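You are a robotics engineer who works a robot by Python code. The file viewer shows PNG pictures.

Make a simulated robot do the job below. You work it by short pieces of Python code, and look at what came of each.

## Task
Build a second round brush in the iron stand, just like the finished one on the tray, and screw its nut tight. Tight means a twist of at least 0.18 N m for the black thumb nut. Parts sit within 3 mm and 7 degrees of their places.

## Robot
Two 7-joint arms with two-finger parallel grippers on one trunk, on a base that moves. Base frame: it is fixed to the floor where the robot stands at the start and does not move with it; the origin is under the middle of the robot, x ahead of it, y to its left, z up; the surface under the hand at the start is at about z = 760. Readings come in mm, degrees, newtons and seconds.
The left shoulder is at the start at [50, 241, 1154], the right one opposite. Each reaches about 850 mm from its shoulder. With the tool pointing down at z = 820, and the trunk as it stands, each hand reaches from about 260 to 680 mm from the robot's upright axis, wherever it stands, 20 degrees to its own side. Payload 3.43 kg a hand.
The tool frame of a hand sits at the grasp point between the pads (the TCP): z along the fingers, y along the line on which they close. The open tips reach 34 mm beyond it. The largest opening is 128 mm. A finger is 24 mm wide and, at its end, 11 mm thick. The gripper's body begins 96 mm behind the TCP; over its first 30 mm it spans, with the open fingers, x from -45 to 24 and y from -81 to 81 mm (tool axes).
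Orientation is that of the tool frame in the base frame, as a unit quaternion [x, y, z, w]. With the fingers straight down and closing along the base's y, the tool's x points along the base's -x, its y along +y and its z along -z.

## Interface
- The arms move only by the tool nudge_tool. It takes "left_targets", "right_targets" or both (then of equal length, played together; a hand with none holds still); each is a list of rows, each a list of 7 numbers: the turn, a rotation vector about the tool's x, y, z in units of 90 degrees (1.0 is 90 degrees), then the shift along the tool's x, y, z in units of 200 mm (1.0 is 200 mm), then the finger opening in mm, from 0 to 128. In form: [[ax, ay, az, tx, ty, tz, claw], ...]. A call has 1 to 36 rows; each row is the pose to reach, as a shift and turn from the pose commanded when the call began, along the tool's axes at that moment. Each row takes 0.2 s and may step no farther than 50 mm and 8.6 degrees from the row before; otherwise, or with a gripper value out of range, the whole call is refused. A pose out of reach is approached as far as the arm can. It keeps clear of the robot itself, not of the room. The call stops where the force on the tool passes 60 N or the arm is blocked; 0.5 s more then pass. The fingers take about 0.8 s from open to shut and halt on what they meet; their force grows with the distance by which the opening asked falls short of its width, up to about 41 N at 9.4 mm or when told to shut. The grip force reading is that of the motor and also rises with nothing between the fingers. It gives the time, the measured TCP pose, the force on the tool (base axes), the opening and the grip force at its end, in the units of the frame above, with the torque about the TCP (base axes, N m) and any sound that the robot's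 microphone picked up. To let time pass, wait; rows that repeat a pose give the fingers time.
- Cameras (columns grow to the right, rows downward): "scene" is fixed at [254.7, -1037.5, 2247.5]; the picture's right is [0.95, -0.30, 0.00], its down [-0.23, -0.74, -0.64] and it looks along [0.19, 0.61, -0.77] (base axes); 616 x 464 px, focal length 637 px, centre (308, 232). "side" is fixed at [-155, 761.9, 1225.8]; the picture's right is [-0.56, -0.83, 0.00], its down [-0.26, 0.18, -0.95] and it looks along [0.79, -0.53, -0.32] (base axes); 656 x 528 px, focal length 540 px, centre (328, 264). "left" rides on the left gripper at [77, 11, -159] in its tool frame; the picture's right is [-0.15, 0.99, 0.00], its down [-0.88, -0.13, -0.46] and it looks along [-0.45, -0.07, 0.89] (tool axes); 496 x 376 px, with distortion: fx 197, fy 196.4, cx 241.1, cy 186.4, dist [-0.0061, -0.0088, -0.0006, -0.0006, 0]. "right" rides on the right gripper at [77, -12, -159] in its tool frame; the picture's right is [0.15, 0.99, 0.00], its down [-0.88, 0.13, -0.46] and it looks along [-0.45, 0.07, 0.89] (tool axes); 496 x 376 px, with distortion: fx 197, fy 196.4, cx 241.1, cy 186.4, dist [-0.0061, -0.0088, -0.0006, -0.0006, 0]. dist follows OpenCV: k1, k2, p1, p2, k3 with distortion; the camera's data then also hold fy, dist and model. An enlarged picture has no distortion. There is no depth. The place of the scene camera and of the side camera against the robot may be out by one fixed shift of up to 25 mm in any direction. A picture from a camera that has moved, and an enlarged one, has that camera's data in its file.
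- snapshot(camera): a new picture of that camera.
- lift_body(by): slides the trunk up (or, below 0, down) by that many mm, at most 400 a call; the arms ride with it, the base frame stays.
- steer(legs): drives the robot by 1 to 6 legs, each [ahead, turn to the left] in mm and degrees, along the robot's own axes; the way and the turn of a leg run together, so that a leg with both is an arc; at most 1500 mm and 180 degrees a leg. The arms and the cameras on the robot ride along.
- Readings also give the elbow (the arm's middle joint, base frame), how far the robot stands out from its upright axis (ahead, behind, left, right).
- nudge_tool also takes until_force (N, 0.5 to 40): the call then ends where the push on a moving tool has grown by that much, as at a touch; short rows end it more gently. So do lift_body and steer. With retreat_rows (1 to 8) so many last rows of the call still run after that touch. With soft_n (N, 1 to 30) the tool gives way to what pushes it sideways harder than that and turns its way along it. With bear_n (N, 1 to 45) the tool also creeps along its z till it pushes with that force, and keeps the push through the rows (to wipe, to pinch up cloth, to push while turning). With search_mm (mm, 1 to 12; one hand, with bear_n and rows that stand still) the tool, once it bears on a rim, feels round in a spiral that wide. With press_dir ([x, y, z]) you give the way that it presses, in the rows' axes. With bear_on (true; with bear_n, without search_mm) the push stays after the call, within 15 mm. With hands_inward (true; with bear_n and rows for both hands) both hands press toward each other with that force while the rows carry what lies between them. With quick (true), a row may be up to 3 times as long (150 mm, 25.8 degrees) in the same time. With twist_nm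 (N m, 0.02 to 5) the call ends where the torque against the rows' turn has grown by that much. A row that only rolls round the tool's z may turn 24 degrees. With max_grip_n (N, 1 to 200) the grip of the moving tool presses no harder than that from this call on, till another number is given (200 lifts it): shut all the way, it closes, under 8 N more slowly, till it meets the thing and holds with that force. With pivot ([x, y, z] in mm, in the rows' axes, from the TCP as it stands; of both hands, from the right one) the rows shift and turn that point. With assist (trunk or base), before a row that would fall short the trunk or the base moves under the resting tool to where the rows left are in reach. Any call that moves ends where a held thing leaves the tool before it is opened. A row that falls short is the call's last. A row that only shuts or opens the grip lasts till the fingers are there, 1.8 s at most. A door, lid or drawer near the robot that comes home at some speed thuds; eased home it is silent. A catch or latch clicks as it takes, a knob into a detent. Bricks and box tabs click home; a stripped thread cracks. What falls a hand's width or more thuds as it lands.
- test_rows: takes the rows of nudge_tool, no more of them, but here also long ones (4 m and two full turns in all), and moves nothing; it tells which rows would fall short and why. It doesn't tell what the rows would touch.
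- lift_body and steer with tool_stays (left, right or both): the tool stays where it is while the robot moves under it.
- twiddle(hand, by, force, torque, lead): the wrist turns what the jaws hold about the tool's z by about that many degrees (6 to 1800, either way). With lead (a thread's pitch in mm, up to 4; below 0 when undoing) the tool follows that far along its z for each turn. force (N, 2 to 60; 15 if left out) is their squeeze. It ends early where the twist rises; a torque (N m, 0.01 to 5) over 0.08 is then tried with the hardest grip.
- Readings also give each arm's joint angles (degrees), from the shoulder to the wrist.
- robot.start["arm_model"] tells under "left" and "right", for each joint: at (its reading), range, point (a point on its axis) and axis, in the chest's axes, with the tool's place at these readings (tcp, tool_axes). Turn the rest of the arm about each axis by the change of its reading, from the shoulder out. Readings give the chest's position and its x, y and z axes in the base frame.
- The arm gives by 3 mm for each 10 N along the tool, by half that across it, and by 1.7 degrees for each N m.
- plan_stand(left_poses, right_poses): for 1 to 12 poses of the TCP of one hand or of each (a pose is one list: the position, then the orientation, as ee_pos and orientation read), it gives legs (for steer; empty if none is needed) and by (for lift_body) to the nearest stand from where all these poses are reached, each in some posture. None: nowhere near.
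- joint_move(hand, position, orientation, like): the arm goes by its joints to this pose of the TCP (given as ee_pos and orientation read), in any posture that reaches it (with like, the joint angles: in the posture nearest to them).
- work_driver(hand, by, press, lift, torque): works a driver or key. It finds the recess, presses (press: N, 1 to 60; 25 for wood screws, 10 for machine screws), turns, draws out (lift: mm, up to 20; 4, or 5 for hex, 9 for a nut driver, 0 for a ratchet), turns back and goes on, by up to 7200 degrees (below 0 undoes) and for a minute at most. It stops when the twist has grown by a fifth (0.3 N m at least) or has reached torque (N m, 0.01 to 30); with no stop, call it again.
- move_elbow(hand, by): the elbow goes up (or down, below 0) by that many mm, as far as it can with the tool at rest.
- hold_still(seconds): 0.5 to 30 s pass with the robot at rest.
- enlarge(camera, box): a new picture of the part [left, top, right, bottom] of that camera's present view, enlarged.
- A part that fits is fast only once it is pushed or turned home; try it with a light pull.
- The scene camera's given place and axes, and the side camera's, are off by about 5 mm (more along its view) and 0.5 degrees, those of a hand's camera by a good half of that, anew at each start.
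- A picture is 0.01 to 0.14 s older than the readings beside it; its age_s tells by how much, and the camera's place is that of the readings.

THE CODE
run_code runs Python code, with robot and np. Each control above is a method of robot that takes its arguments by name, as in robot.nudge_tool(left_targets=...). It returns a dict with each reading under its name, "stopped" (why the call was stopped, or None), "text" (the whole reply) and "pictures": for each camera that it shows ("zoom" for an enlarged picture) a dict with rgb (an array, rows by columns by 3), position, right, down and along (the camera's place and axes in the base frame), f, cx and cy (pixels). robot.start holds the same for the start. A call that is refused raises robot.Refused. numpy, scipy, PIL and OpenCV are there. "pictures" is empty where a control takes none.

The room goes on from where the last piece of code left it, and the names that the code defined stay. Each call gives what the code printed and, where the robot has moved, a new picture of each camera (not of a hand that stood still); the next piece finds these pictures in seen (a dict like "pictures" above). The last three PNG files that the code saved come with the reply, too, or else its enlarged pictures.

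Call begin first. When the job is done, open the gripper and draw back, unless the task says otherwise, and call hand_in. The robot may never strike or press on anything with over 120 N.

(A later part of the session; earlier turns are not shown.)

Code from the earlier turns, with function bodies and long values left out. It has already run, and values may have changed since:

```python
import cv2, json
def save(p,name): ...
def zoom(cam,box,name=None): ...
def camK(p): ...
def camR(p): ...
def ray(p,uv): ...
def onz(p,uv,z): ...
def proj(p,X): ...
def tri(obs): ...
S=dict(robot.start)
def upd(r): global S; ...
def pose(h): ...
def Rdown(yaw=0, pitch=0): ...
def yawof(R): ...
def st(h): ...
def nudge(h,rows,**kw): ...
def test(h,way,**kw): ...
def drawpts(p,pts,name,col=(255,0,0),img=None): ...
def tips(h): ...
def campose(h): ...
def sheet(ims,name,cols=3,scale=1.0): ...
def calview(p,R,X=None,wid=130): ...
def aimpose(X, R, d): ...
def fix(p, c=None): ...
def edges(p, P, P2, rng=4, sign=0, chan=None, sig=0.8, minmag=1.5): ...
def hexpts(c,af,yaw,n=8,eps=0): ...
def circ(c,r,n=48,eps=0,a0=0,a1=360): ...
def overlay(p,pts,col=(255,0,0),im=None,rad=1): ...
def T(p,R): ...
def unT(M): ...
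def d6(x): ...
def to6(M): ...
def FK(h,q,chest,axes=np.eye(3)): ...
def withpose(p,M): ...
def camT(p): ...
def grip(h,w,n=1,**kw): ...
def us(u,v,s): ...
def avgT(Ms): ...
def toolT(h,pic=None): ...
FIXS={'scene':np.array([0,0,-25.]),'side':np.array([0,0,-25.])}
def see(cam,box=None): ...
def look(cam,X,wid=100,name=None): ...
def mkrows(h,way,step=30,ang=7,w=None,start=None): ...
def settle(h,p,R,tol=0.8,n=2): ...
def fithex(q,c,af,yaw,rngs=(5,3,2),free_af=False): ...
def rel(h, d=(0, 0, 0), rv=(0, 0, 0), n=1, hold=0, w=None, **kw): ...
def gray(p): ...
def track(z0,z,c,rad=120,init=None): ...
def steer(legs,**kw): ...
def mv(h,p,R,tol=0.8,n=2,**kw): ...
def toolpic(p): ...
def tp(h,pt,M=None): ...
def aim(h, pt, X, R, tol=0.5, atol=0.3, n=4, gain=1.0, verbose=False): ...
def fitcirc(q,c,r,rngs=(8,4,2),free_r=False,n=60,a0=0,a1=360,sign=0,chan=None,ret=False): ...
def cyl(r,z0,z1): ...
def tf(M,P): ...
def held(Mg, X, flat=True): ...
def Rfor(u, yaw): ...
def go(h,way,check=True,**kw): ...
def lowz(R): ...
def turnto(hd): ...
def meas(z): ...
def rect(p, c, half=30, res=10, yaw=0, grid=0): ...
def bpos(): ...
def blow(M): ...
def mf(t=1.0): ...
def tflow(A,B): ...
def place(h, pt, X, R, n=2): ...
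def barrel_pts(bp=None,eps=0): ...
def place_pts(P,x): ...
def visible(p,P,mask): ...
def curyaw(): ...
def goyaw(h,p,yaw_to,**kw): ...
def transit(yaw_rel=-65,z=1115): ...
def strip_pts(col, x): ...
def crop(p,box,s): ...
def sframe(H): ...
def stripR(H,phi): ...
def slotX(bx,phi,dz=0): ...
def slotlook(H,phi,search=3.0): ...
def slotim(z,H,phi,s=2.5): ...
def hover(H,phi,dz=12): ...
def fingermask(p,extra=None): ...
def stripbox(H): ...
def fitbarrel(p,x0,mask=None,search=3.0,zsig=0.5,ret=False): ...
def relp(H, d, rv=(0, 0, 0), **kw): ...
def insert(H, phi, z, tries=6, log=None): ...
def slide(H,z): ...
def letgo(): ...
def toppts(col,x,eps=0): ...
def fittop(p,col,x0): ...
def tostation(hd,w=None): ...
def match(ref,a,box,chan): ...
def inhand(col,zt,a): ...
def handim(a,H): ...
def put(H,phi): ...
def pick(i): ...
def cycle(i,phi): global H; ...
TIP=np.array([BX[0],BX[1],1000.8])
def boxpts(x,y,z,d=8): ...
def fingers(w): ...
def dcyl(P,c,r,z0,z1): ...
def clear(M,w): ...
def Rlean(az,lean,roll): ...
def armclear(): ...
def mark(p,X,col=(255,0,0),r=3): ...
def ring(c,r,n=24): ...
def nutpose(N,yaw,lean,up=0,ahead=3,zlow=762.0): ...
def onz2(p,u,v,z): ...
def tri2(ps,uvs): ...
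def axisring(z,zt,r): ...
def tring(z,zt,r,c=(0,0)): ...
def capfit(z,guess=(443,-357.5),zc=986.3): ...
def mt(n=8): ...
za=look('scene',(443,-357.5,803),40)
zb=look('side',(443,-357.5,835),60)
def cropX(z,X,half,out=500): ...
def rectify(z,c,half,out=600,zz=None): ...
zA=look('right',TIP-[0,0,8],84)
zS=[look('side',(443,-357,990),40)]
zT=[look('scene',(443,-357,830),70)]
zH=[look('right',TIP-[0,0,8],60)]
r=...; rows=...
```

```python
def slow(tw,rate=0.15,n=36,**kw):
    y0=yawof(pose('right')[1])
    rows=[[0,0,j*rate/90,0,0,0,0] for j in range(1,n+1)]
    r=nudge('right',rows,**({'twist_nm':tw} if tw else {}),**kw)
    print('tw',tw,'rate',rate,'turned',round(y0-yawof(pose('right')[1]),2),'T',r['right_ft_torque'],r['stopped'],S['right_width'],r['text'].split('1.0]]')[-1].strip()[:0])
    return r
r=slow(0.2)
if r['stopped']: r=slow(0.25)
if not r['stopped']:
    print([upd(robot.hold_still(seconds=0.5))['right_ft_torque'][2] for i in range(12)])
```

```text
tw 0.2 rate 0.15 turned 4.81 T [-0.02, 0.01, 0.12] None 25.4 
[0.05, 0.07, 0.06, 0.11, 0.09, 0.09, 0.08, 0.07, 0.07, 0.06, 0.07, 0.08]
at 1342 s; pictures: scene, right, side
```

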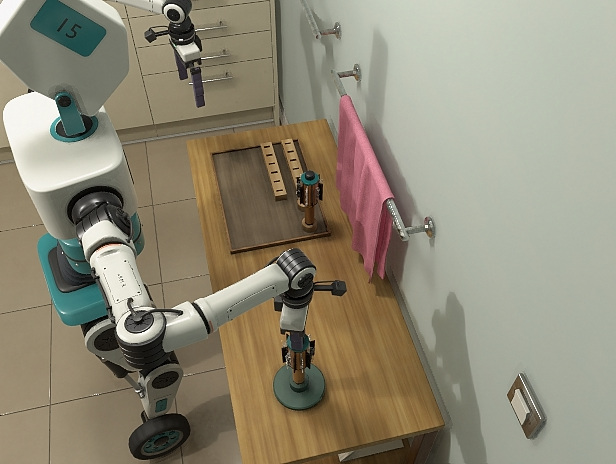

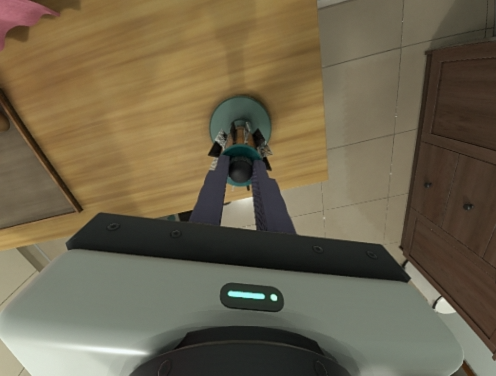

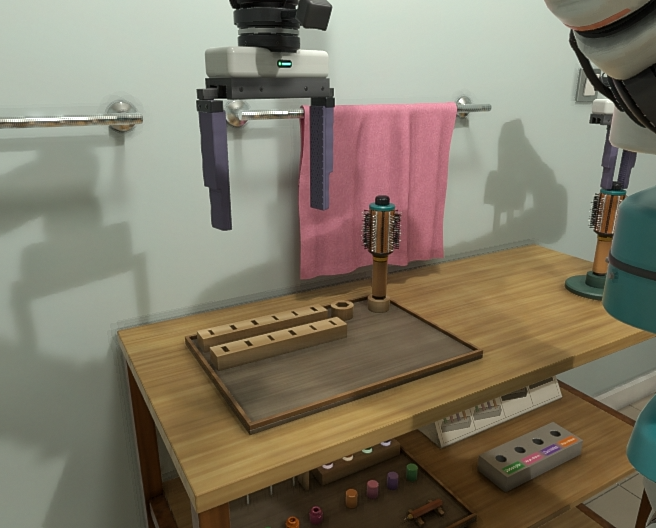

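```python
def series(n=14):
    v=[upd(robot.hold_still(seconds=0.5))['right_ft_torque'][2] for i in range(n)];print('   ',v,'mean first/last',np.round([np.mean(v[:4]),np.mean(v[-6:])],3))
zH=[look('right',TIP-[0,0,8],50)];zS=[look('side',(443,-357,990),40)]
slow(0,rate=1.0,n=4);series()
slow(0,rate=0.3,n=12);series()
slow(0,rate=3.0,n=2);series()
zH.append(look('right',TIP-[0,0,8],50));zS.append(look('side',(443,-357,990),40))
g=lambda z:np.clip((z['rgb']/255.)**0.5*255,0,255).astype(np.uint8)
sheet([g(z) for z in zH+zS],'a.png',2,1.1)
```

```text
tw 0 rate 1.0 turned 3.67 T [-0.03, 0.03, 0.24] None 25.4 
    [0.12, 0.14, 0.09, 0.09, 0.08, 0.05, 0.06, 0.08, 0.06, 0.07, 0.03, 0.06, 0.04, 0.04] mean first/last [0.11 0.05]
tw 0 rate 0.3 turned 3.56 T [-0.02, 0.07, 0.17] None 25.4 
    [0.09, 0.06, 0.05, 0.03, 0.02, 0.04, 0.08, 0.06, 0.04, 0.02, 0.04, 0.04, 0.01, 0.05] mean first/last [0.06 0.03]
tw 0 rate 3.0 turned 5.58 T [0.0, 0.01, 0.23] None 25.4 
    [0.1, 0.07, 0.07, 0.03, -0.02, 0.02, 0.01, 0.0, 0.01, 0.0, 0.03, 0.04, -0.01, 0.0] mean first/last [0.07 0.01]
at 1368 s; pictures: scene, right, side, a.png
```

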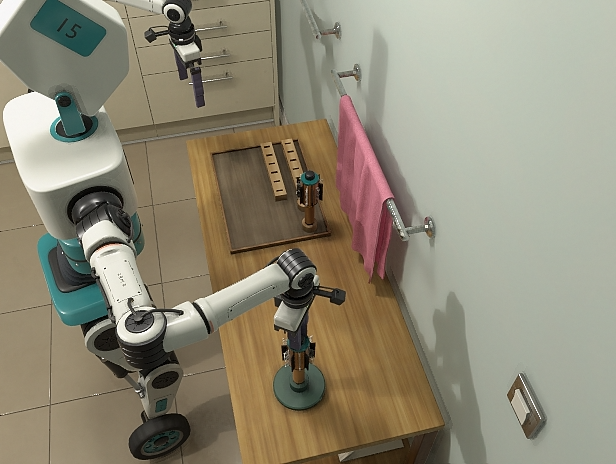

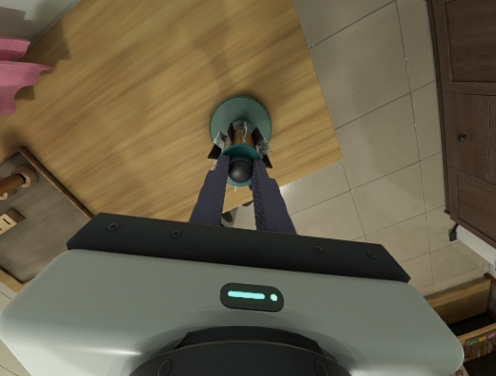

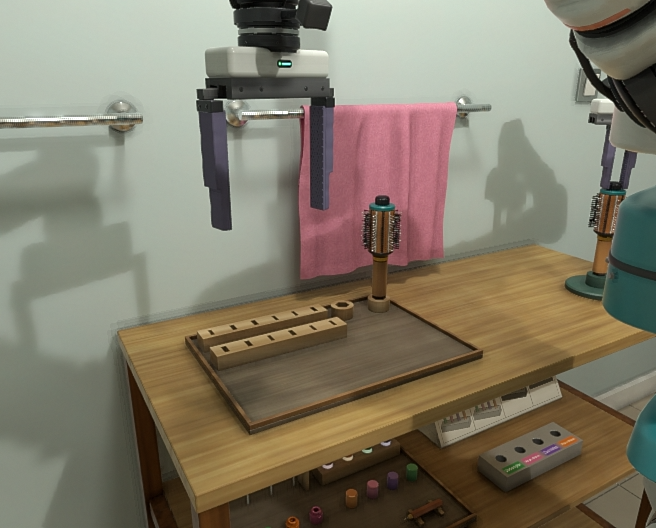

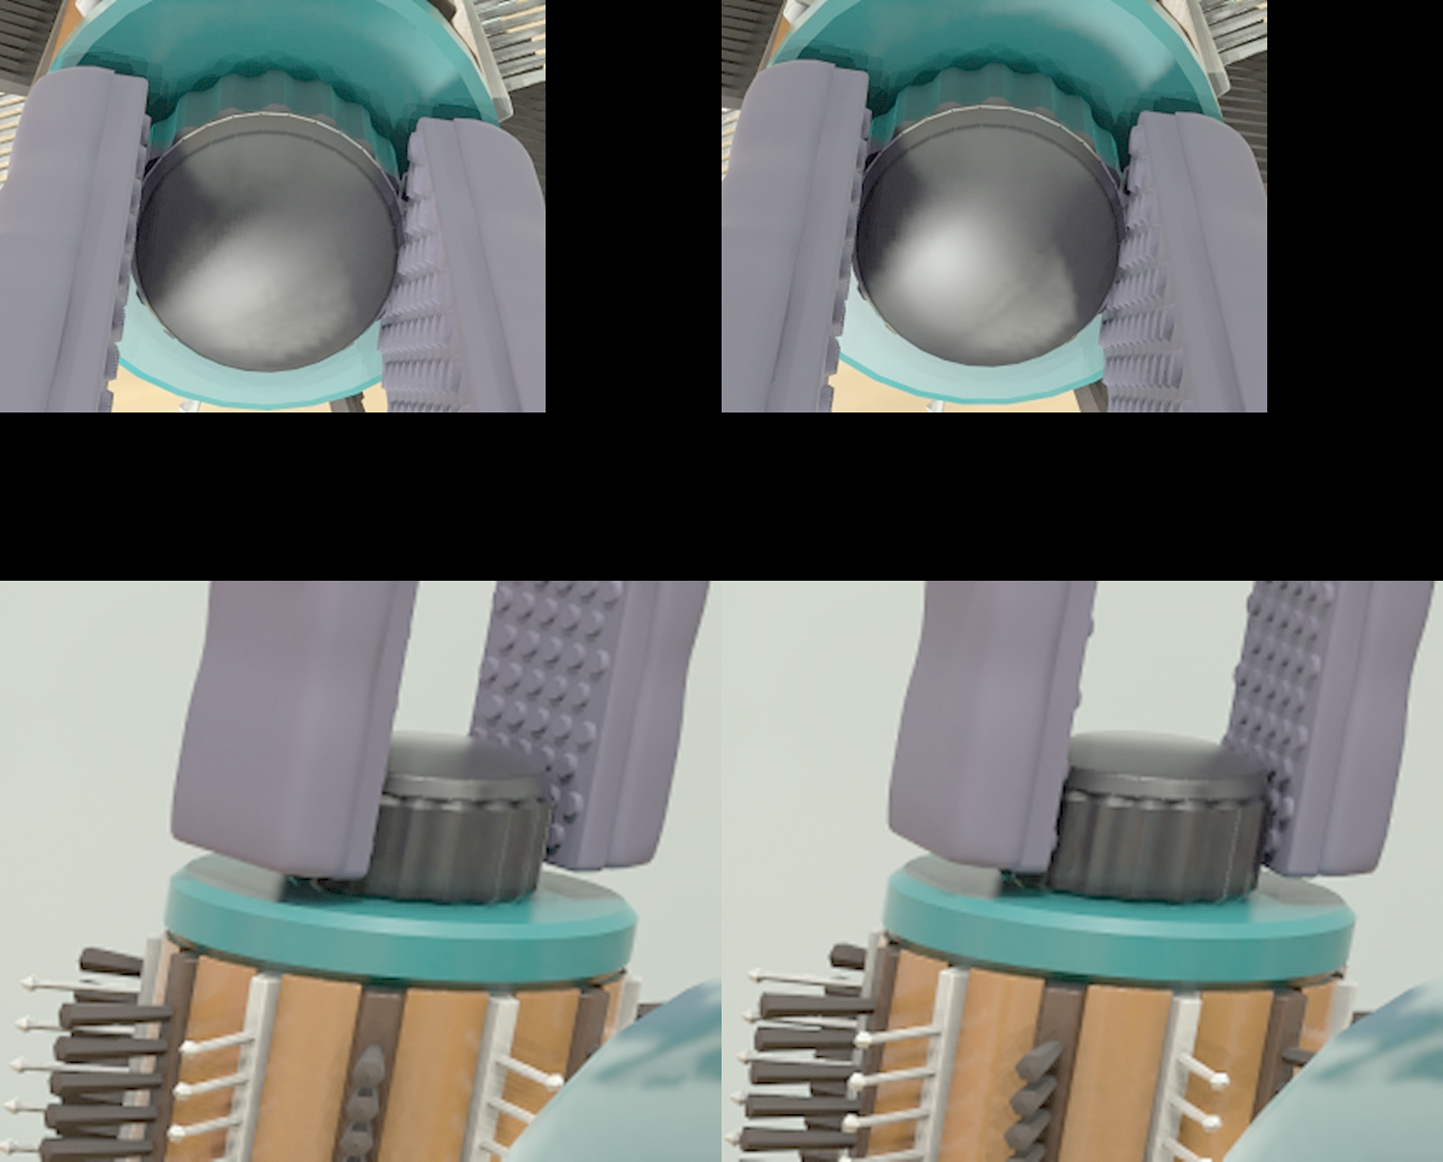

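```python
zT.append(look('scene',(443,-357,830),70));zb2=look('side',(443,-357.5,835),60);za2=look('scene',(443,-357.5,803),40)
sheet([cropX(z,(447,-357.5,803),120) for z in (zT[0],zT[-1])]+[za,za2,zb,zb2],'a.png',2,1.0)
```

```text
at 1368 s; pictures: a.png
```

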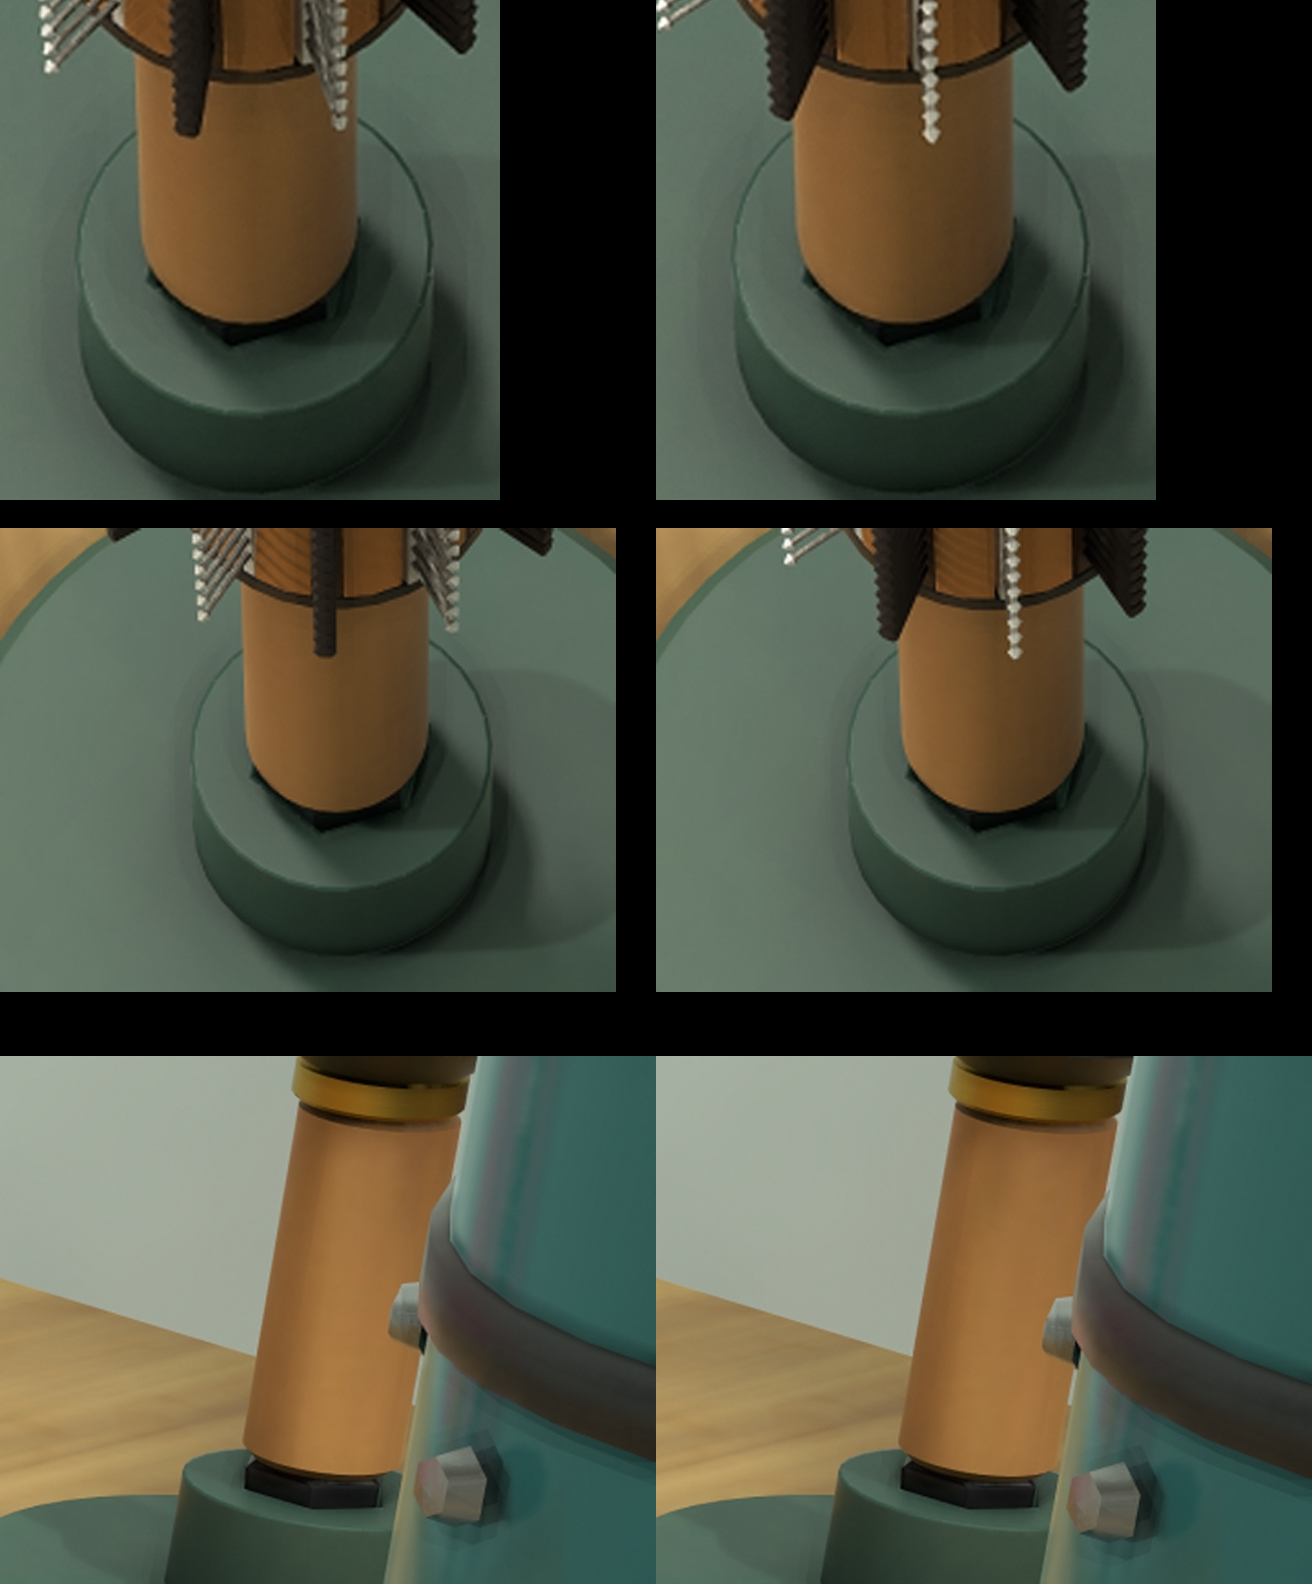

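```python
zS=[];zT=[]
for k in range(6):
    r=slow(0.36,rate=2.0,n=4)
    robot.hold_still(seconds=3)
    if k%2==1 or r['stopped']: zS.append(look('side',(443,-357,990),40));zT.append(look('scene',(443,-357.5,803),40))
    if r['stopped']: break
print(S['right_joint angles'],r['text'].split('1.0]]')[-1].strip())
sheet(zS+zT,'a.png',len(zS),0.9)
```

```text
tw 0.36 rate 2.0 turned 7.56 T [0.04, 0.01, 0.26] None 25.4 
tw 0.36 rate 2.0 turned 7.74 T [-0.03, 0.01, 0.24] None 25.4 
tw 0.36 rate 2.0 turned 7.9 T [0.04, -0.01, 0.31] None 25.4 
tw 0.36 rate 2.0 turned 8.17 T [0.01, 0.01, 0.46] None 25.4 
tw 0.36 rate 2.0 turned 7.68 T [0.01, 0.0, 0.48] None 25.5 
tw 0.36 rate 2.0 turned 8.12 T [-0.05, -0.01, 0.48] None 25.3 
[22.6, 101.5, -24.9, 102.6, -80.3, 85.6, 104.4]
at 1395 s; pictures: scene, right, side, a.png
```

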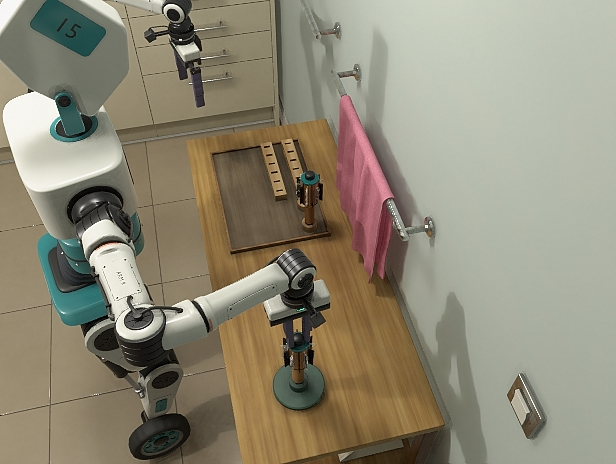

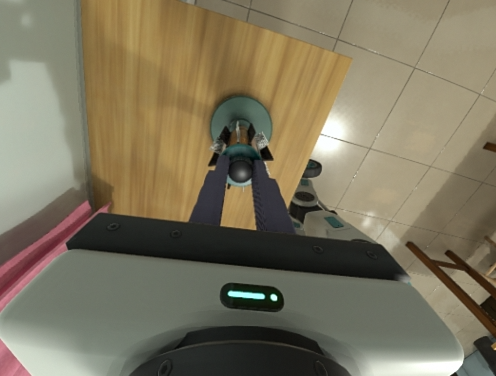

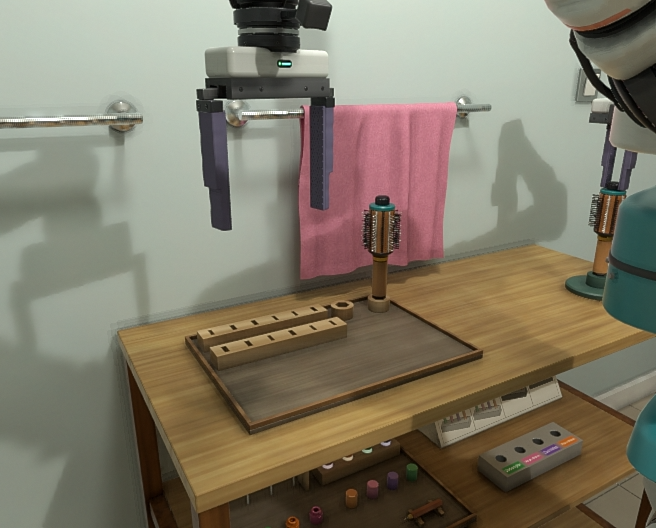

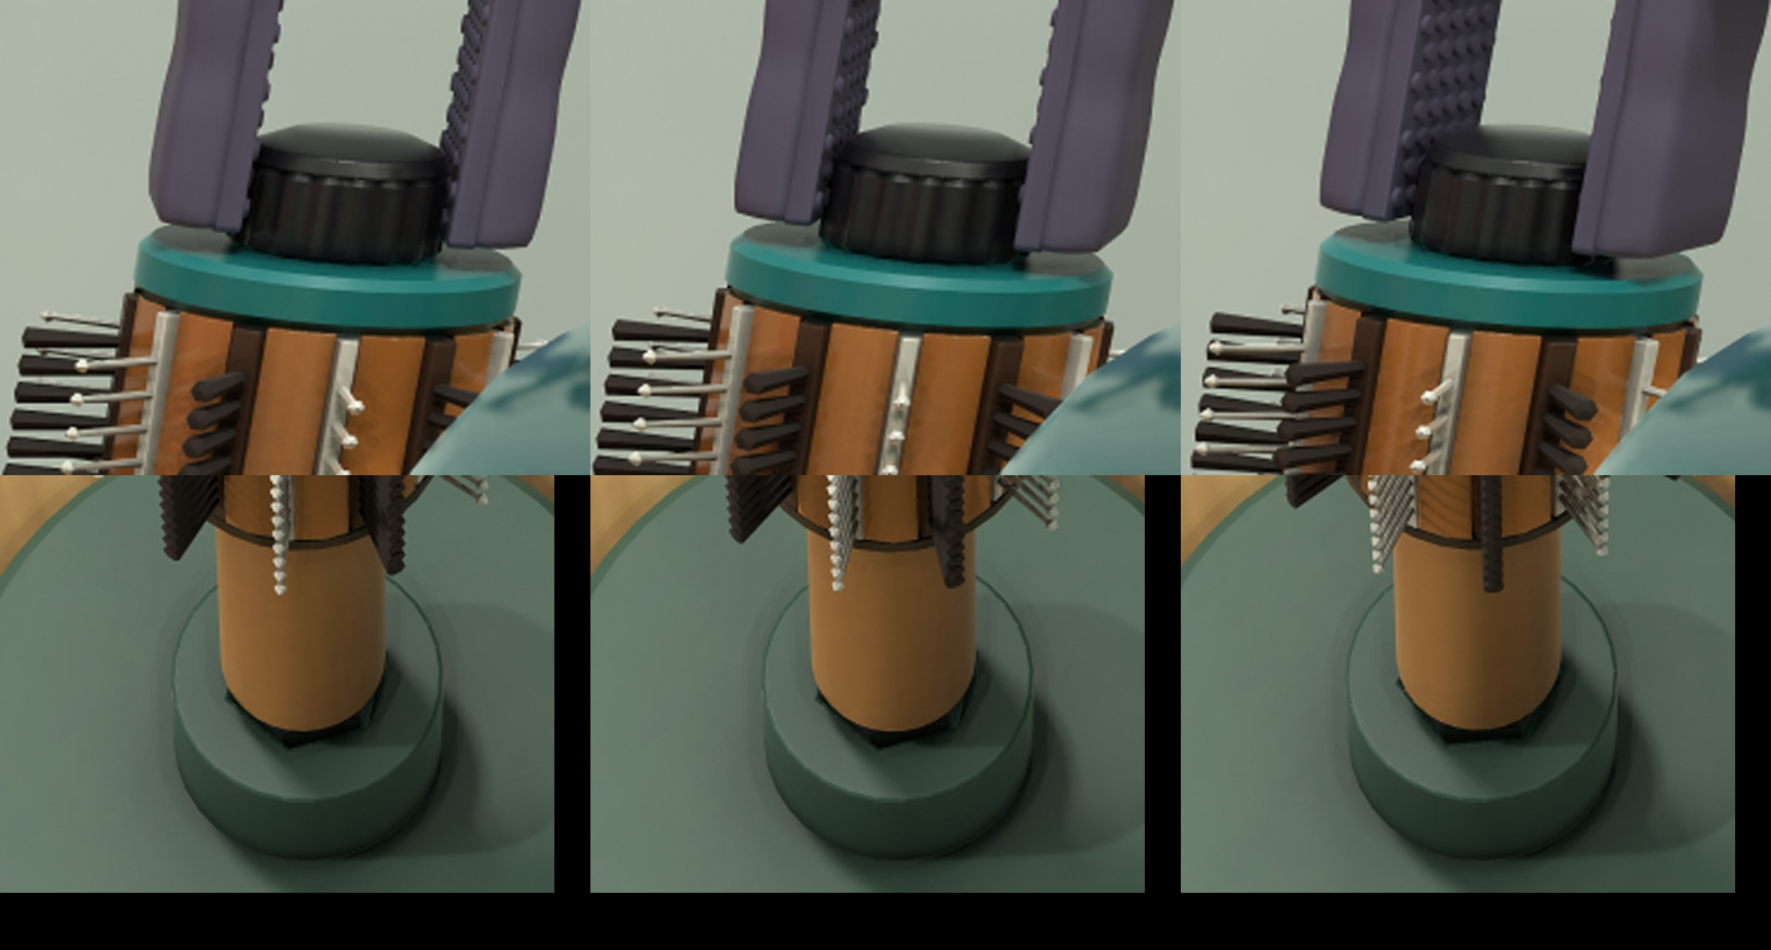

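```python
series(10)
grip('right',50,2);st('right')
rel('right',(0,0,25),n=3);st('right')
za3=look('scene',(443,-357.5,803),40);zb3=look('side',(443,-357.5,835),60);zc3=look('side',(443,-357,990),40)
zh3=look('right',TIP-[0,0,8],90)
sheet([za3,zb3,zc3,zh3],'a.png',2,1.1)
ps=robot.start['pictures'];print(ps.keys())
q0=dict(ps['scene']);q0['position']=np.array(q0['position'])+FIXS['scene']
sheet([rectify(q0,(475,-370,800),40,400)]+[rectify(z,(447,-357.5,800),40,400) for z in (za,za3)],'b.png',3)
for k in ['z3','sd','z','L','Rr','a2','b2','h1','b1','h2','n1','m1','m2','m3','m4','z0','b0','bt','a0','a1','a3','fA','fB','c1','r1','s0','tw0','s1','s2','t0','t1','t2','c3','p_','cw','n2','f2','n3','f3']:
    v=globals()[k]
    try:
        u,w=proj(v,np.array([[445,-365,800.]]))[0];print(k,v['rgb'].shape[:2],np.round(v['position']),round(v['f']),(round(u),round(w)),end=' | ')
    except Exception as e: pass
```

```text
[0.42, 0.4, 0.42, 0.42, 0.41, 0.42, 0.42, 0.41, 0.43, 0.44] mean first/last [0.41 0.42]
right t1401 [ 444.  -358.  1023.5] yaw 91.5 z [0.007, -0.004, -1.0] w 50.2 g 0.1 F [-0.1, 0.3, -0.6] T [-0.01, 0.02, -0.03] stop None
right t1402 [ 444.3 -358.  1048.1] yaw 91.5 z [0.007, -0.004, -1.0] w 50.2 g 0.1 F [1.0, 0.5, -0.6] T [0.02, 0.03, -0.01] stop None
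dict_keys(['scene', 'right', 'left', 'side'])
z3 (464, 616) [  255. -1038.  2248.] 3697 (332, 1552) | sd (528, 656) [-155.  762. 1226.] 540 (596, 284) | z (375, 496) [ 407. -289. 1208.] 1150 (242, 19) | L (376, 496) [ 341.  320. 1170.] 197 (-49, 191) | Rr (376, 496) [ 285. -100. 1236.] 197 (114, 146) | a2 (375, 496) [628. 383. 981.] 1068 (316896, 154627) | b2 (528, 656) [-155.  762. 1201.] 3521 (2747, 47) | h1 (375, 496) [ 427.  -90. 1064.] 1082 (-1055, -323) | b1 (375, 496) [ 445.  -36. 1037.] 886 (-2314, -1700) | h2 (375, 496) [ 445.  -36. 1037.] 857 (-2074, -1111) | n1 (375, 496) [ 445.  -36. 1037.] 1078 (-3298, -2044) | m1 (375, 496) [ 445.  -37. 1037.] 850 (-2794, -1516) | m2 (375, 496) [ 445.  -37. 1037.] 721 (-2372, -1530) | m3 (375, 496) [ 445.  -37. 1037.] 373 (-1154, -673) | m4 (375, 496) [ 445.  -37. 1037.] 785 (-2887, -1178) | z0 (375, 496) [ 382. -273. 1214.] 1150 (243, 117) | b0 (464, 616) [  255. -1038.  2222.] 5580 (335, 559) | bt (375, 496) [  79.  -10. -166.] 1150 (-266, -918) | a0 (375, 496) [ 513.  460. 1034.] 1187 (-6318, -1549) | a1 (375, 496) [ 513.  461. 1034.] 1187 (-6175, -1451) | a3 (375, 496) [ 450. -147. 1280.] 1187 (10, 285) | fA (376, 496) [ 513.  419. 1065.] 197 (21496, 9014) | fB (376, 496) [ 502.  300. 1064.] 197 (6586, 3030) | c1 (464, 616) [  255. -1038.  2222.] 4225 (36, 1047) | r1 (375, 496) [ 526.  -51. 1017.] 486 (-805, -618) | s0 (528, 656) [-155.  762. 1201.] 3204 (1391, 423) | tw0 (464, 616) [  255. -1038.  2222.] 2958 (-68, 895) | s1 (528, 656) [-155.  762. 1201.] 1969 (1123, 312) | s2 (528, 656) [-155.  762. 1201.] 1687 (963, 758) | t0 (528, 656) [-155.  762. 1201.] 3221 (1390, 1082) | t1 (528, 656) [-155.  762. 1201.] 3221 (1390, 1082) | t2 (528, 656) [-155.  762. 1201.] 3221 (1390, 1082) | c3 (940, 400) [  79.  -10. -166.] 4747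 (-1904, -4544) | p_ (375, 496) [ 513.  461. 1034.] 1187 (-6175, -1451) | cw (940, 400) [  79.  -10. -166.] 4747 (-1904, -4504) | n2 (375, 496) [ 497. -112. 1018.] 1146 (-18479, -27605) | f2 (376, 496) [ 497. -112. 1018.] 197 (19879095, 30095465) | n3 (375, 496) [ 574.  -51. 1064.] 1139 (-2277, -539) | f3 (376, 496) [ 574.  -51. 1064.] 197 (-40, 39) |
at 1402 s; pictures: scene, right, side, a.png, b.png
```

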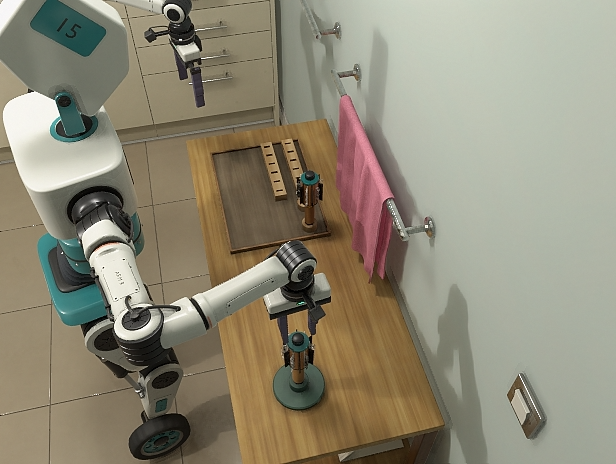

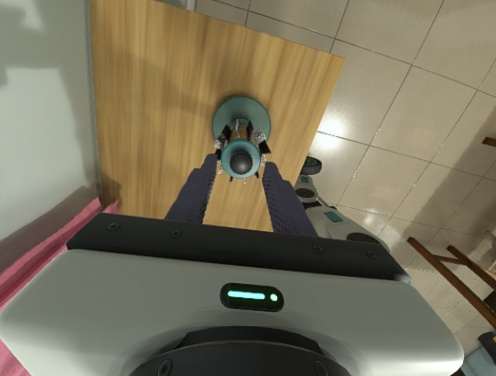

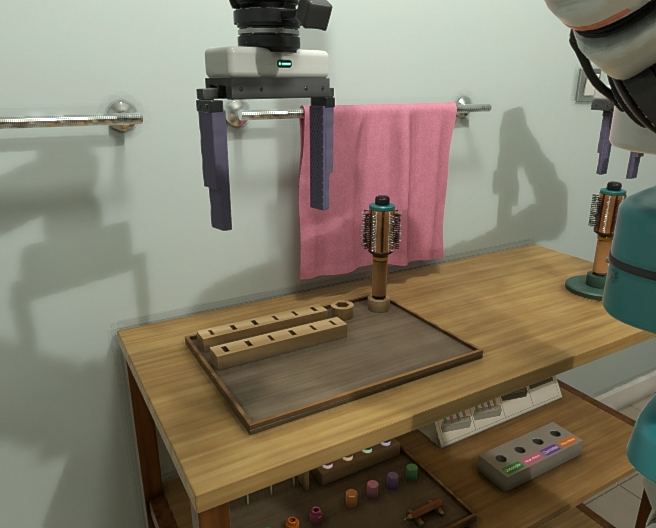

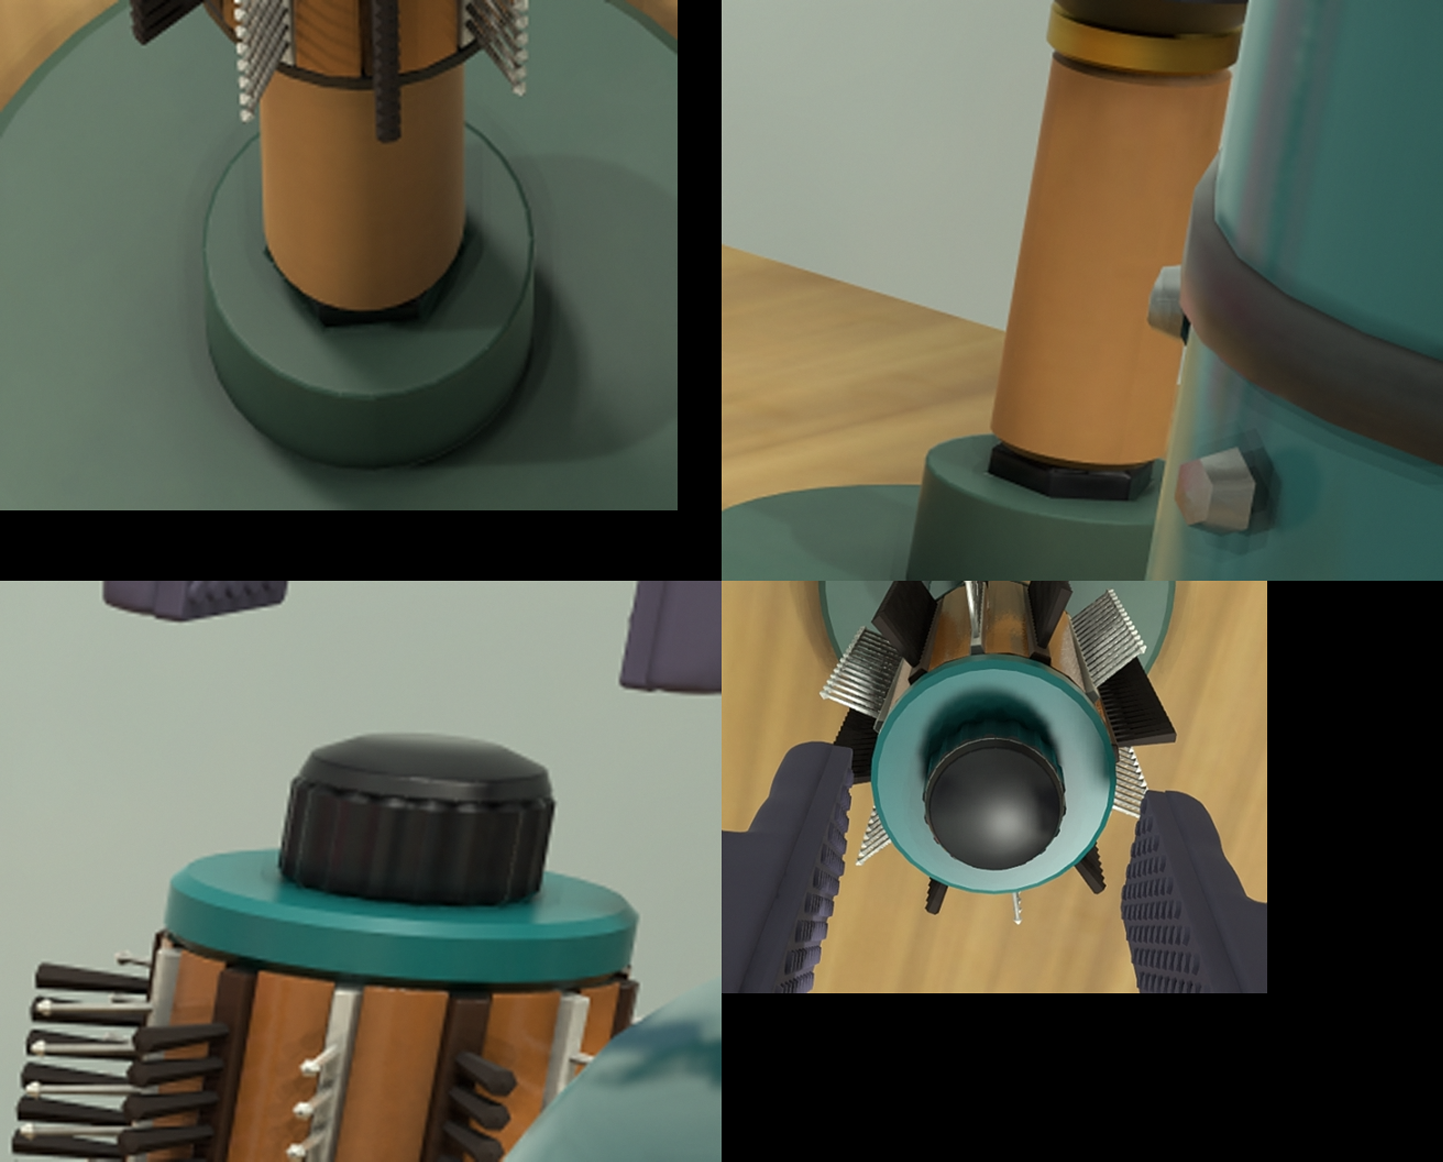

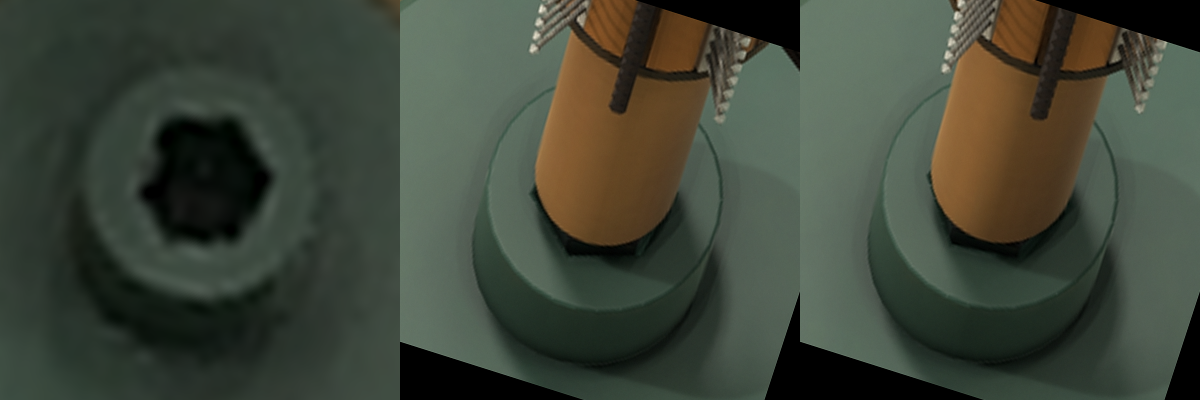

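```python
zh4=zh3
rel('right',(0,0,45),n=3)
rows=[[0,0,-k*15/90,0,0,0,100] for k in range(1,12)]
nudge('right',rows+[rows[-1]]);st('right')
go('right',[(np.array([470,-190,1110.]),Rdown(-75))],step=25,w=100);st('right');armclear()
robot.hold_still(seconds=3)
n_s=look('scene',(443,-357.5,895),150);m_s=look('scene',(621.5,118,880),120)
n_d=look('side',(443,-357.5,895),160);m_d=look('side',(621.5,118,880),170)
sheet([n_s,m_s,n_d,m_d],'a.png',2,1.2)
# strip azimuths from the hand camera
c=np.array([443.6,-357.6]);f=capfit(zh4);print(f)
im=rectify(zh4,(443.6,-357.8,972),48,600)
for a in range(-12,348,60): cv2.line(im,(300,300),(int(300+290*np.cos(np.radians(a))),int(300-290*np.sin(np.radians(a)))),(255,0,0),1)
im2=rectify(za3,(447,-357.5,800),30,600)
sheet([im,np.clip((im2/255.)**0.5*255,0,255).astype(np.uint8),np.clip((cv2.resize(zb3['rgb'][340:500,220:420],None,fx=3,fy=3,interpolation=cv2.INTER_CUBIC)/255.)**0.5*255,0,255).astype(np.uint8)],'b.png',3)
```

```text
right t1405 [ 443.8 -357.6 1093.3] yaw -103.1 z [0.01, 0.0, -1.0] w 99.6 g 0.1 F [1.0, 0.3, 0.0] T [0.01, -0.01, 0.04] stop None
right t1407 [ 471.6 -192.8 1111.3] yaw -75.2 z [-0.003, -0.01, -1.0] w 99.6 g 0.0 F [0.2, 0.1, -0.8] T [0.04, -0.02, 0.02] stop None
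elbow [ 229.  -359.  1382.9] wrist [ 472. -190. 1347.] axis dist to new brush 366.0 J [-22. 124.  26. 107. -61.  82. -66.]
(array([ 442.67, -356.9 ,   24.57]), np.float64(0.08580455441539137), array([-1.12,  0.37, 62.74]))
at 1410 s; pictures: scene, right, side, a.png, b.png
```

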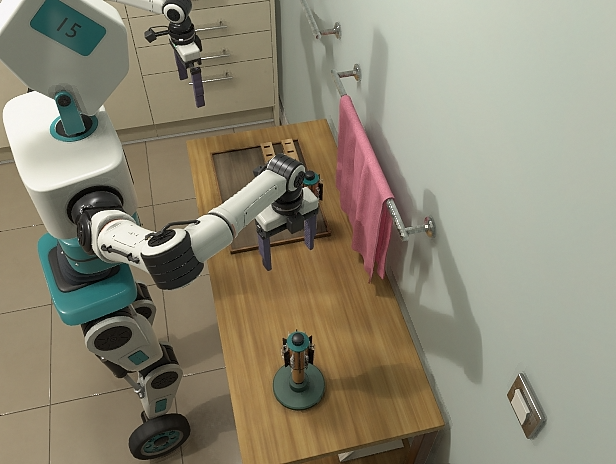

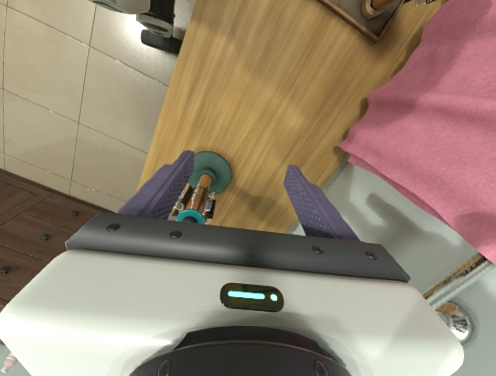

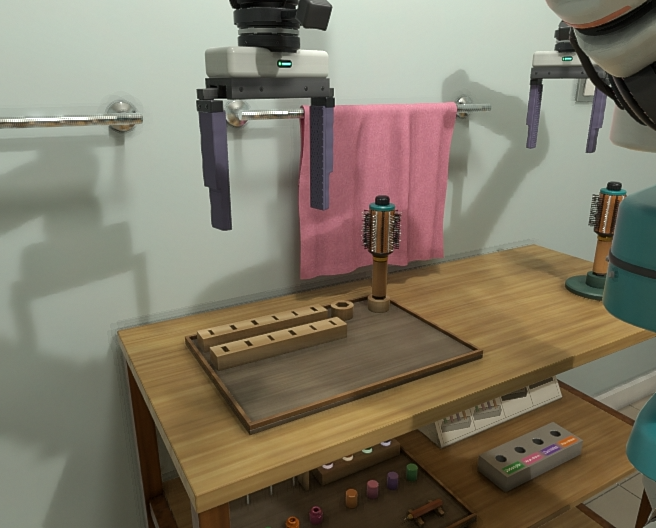

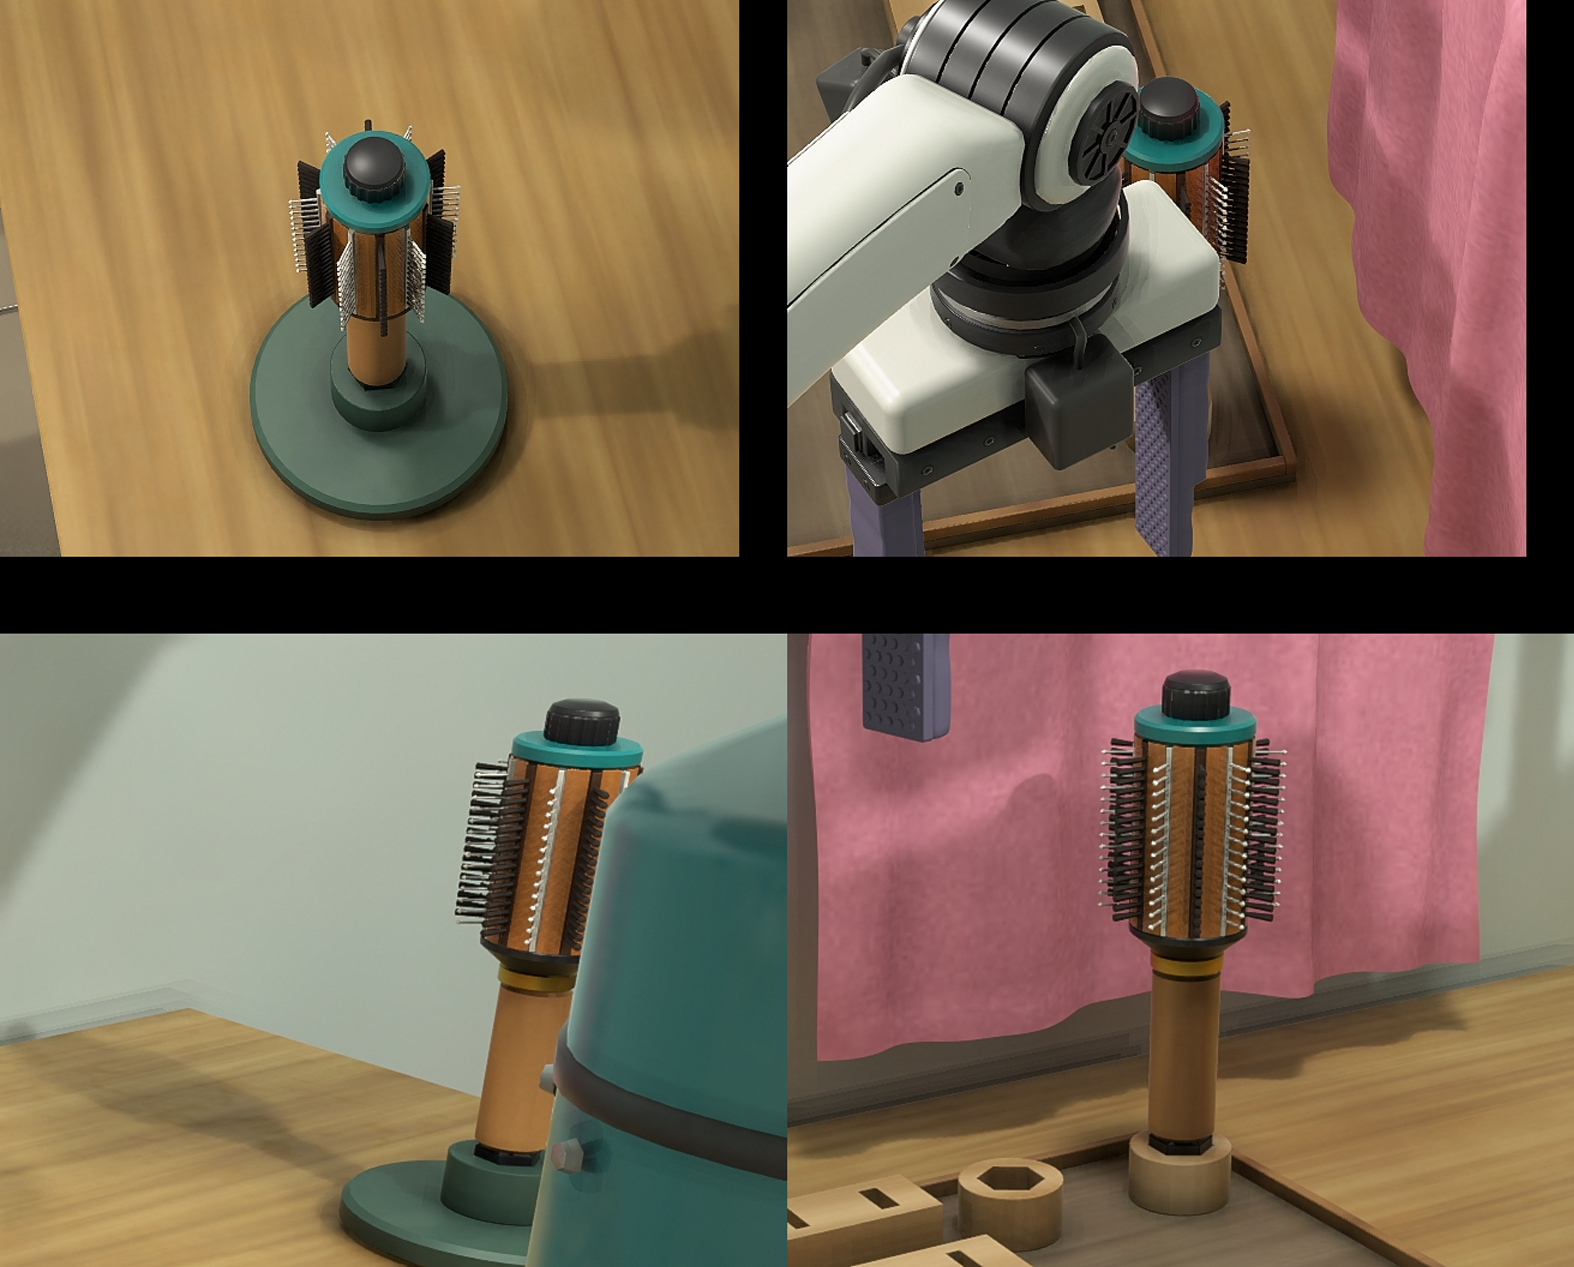

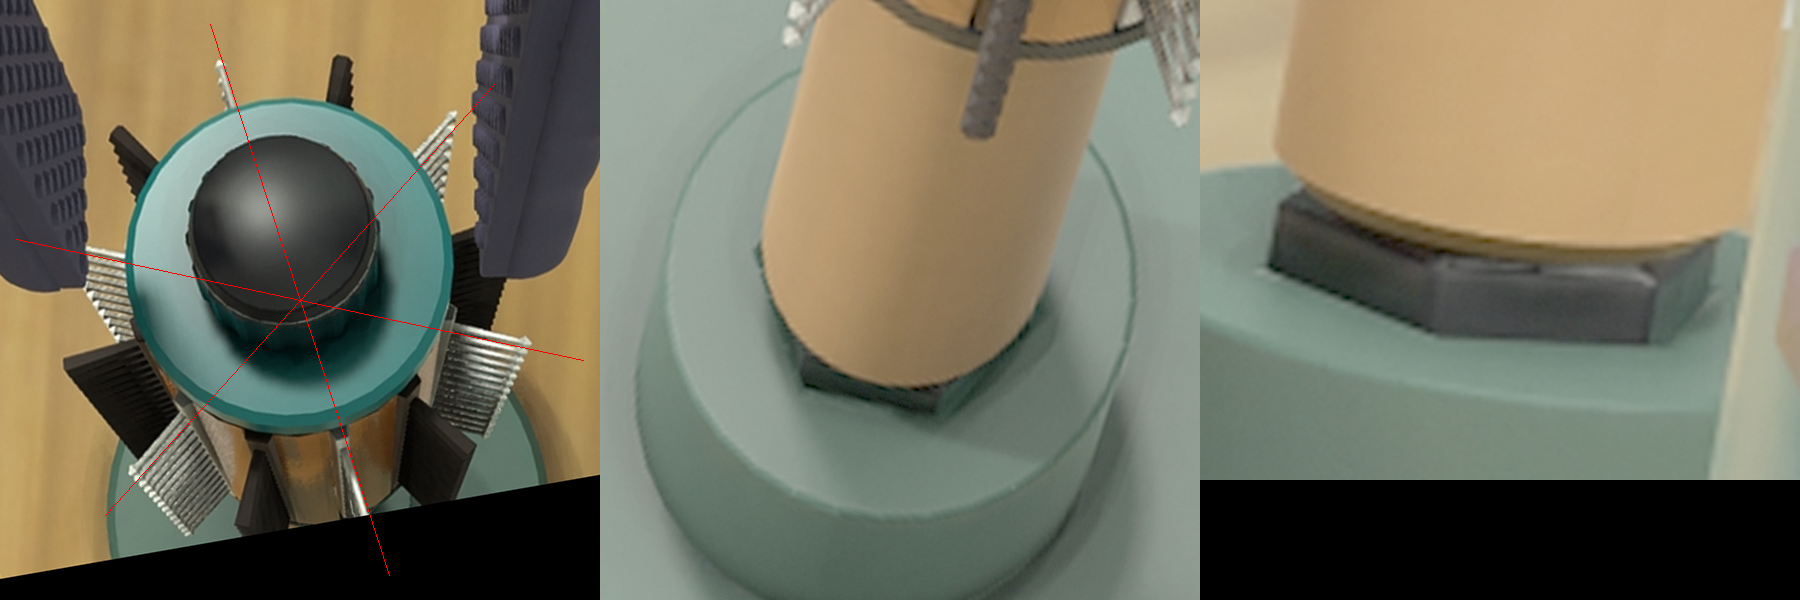

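Request:
hand_in()

```text
Handed in.
```

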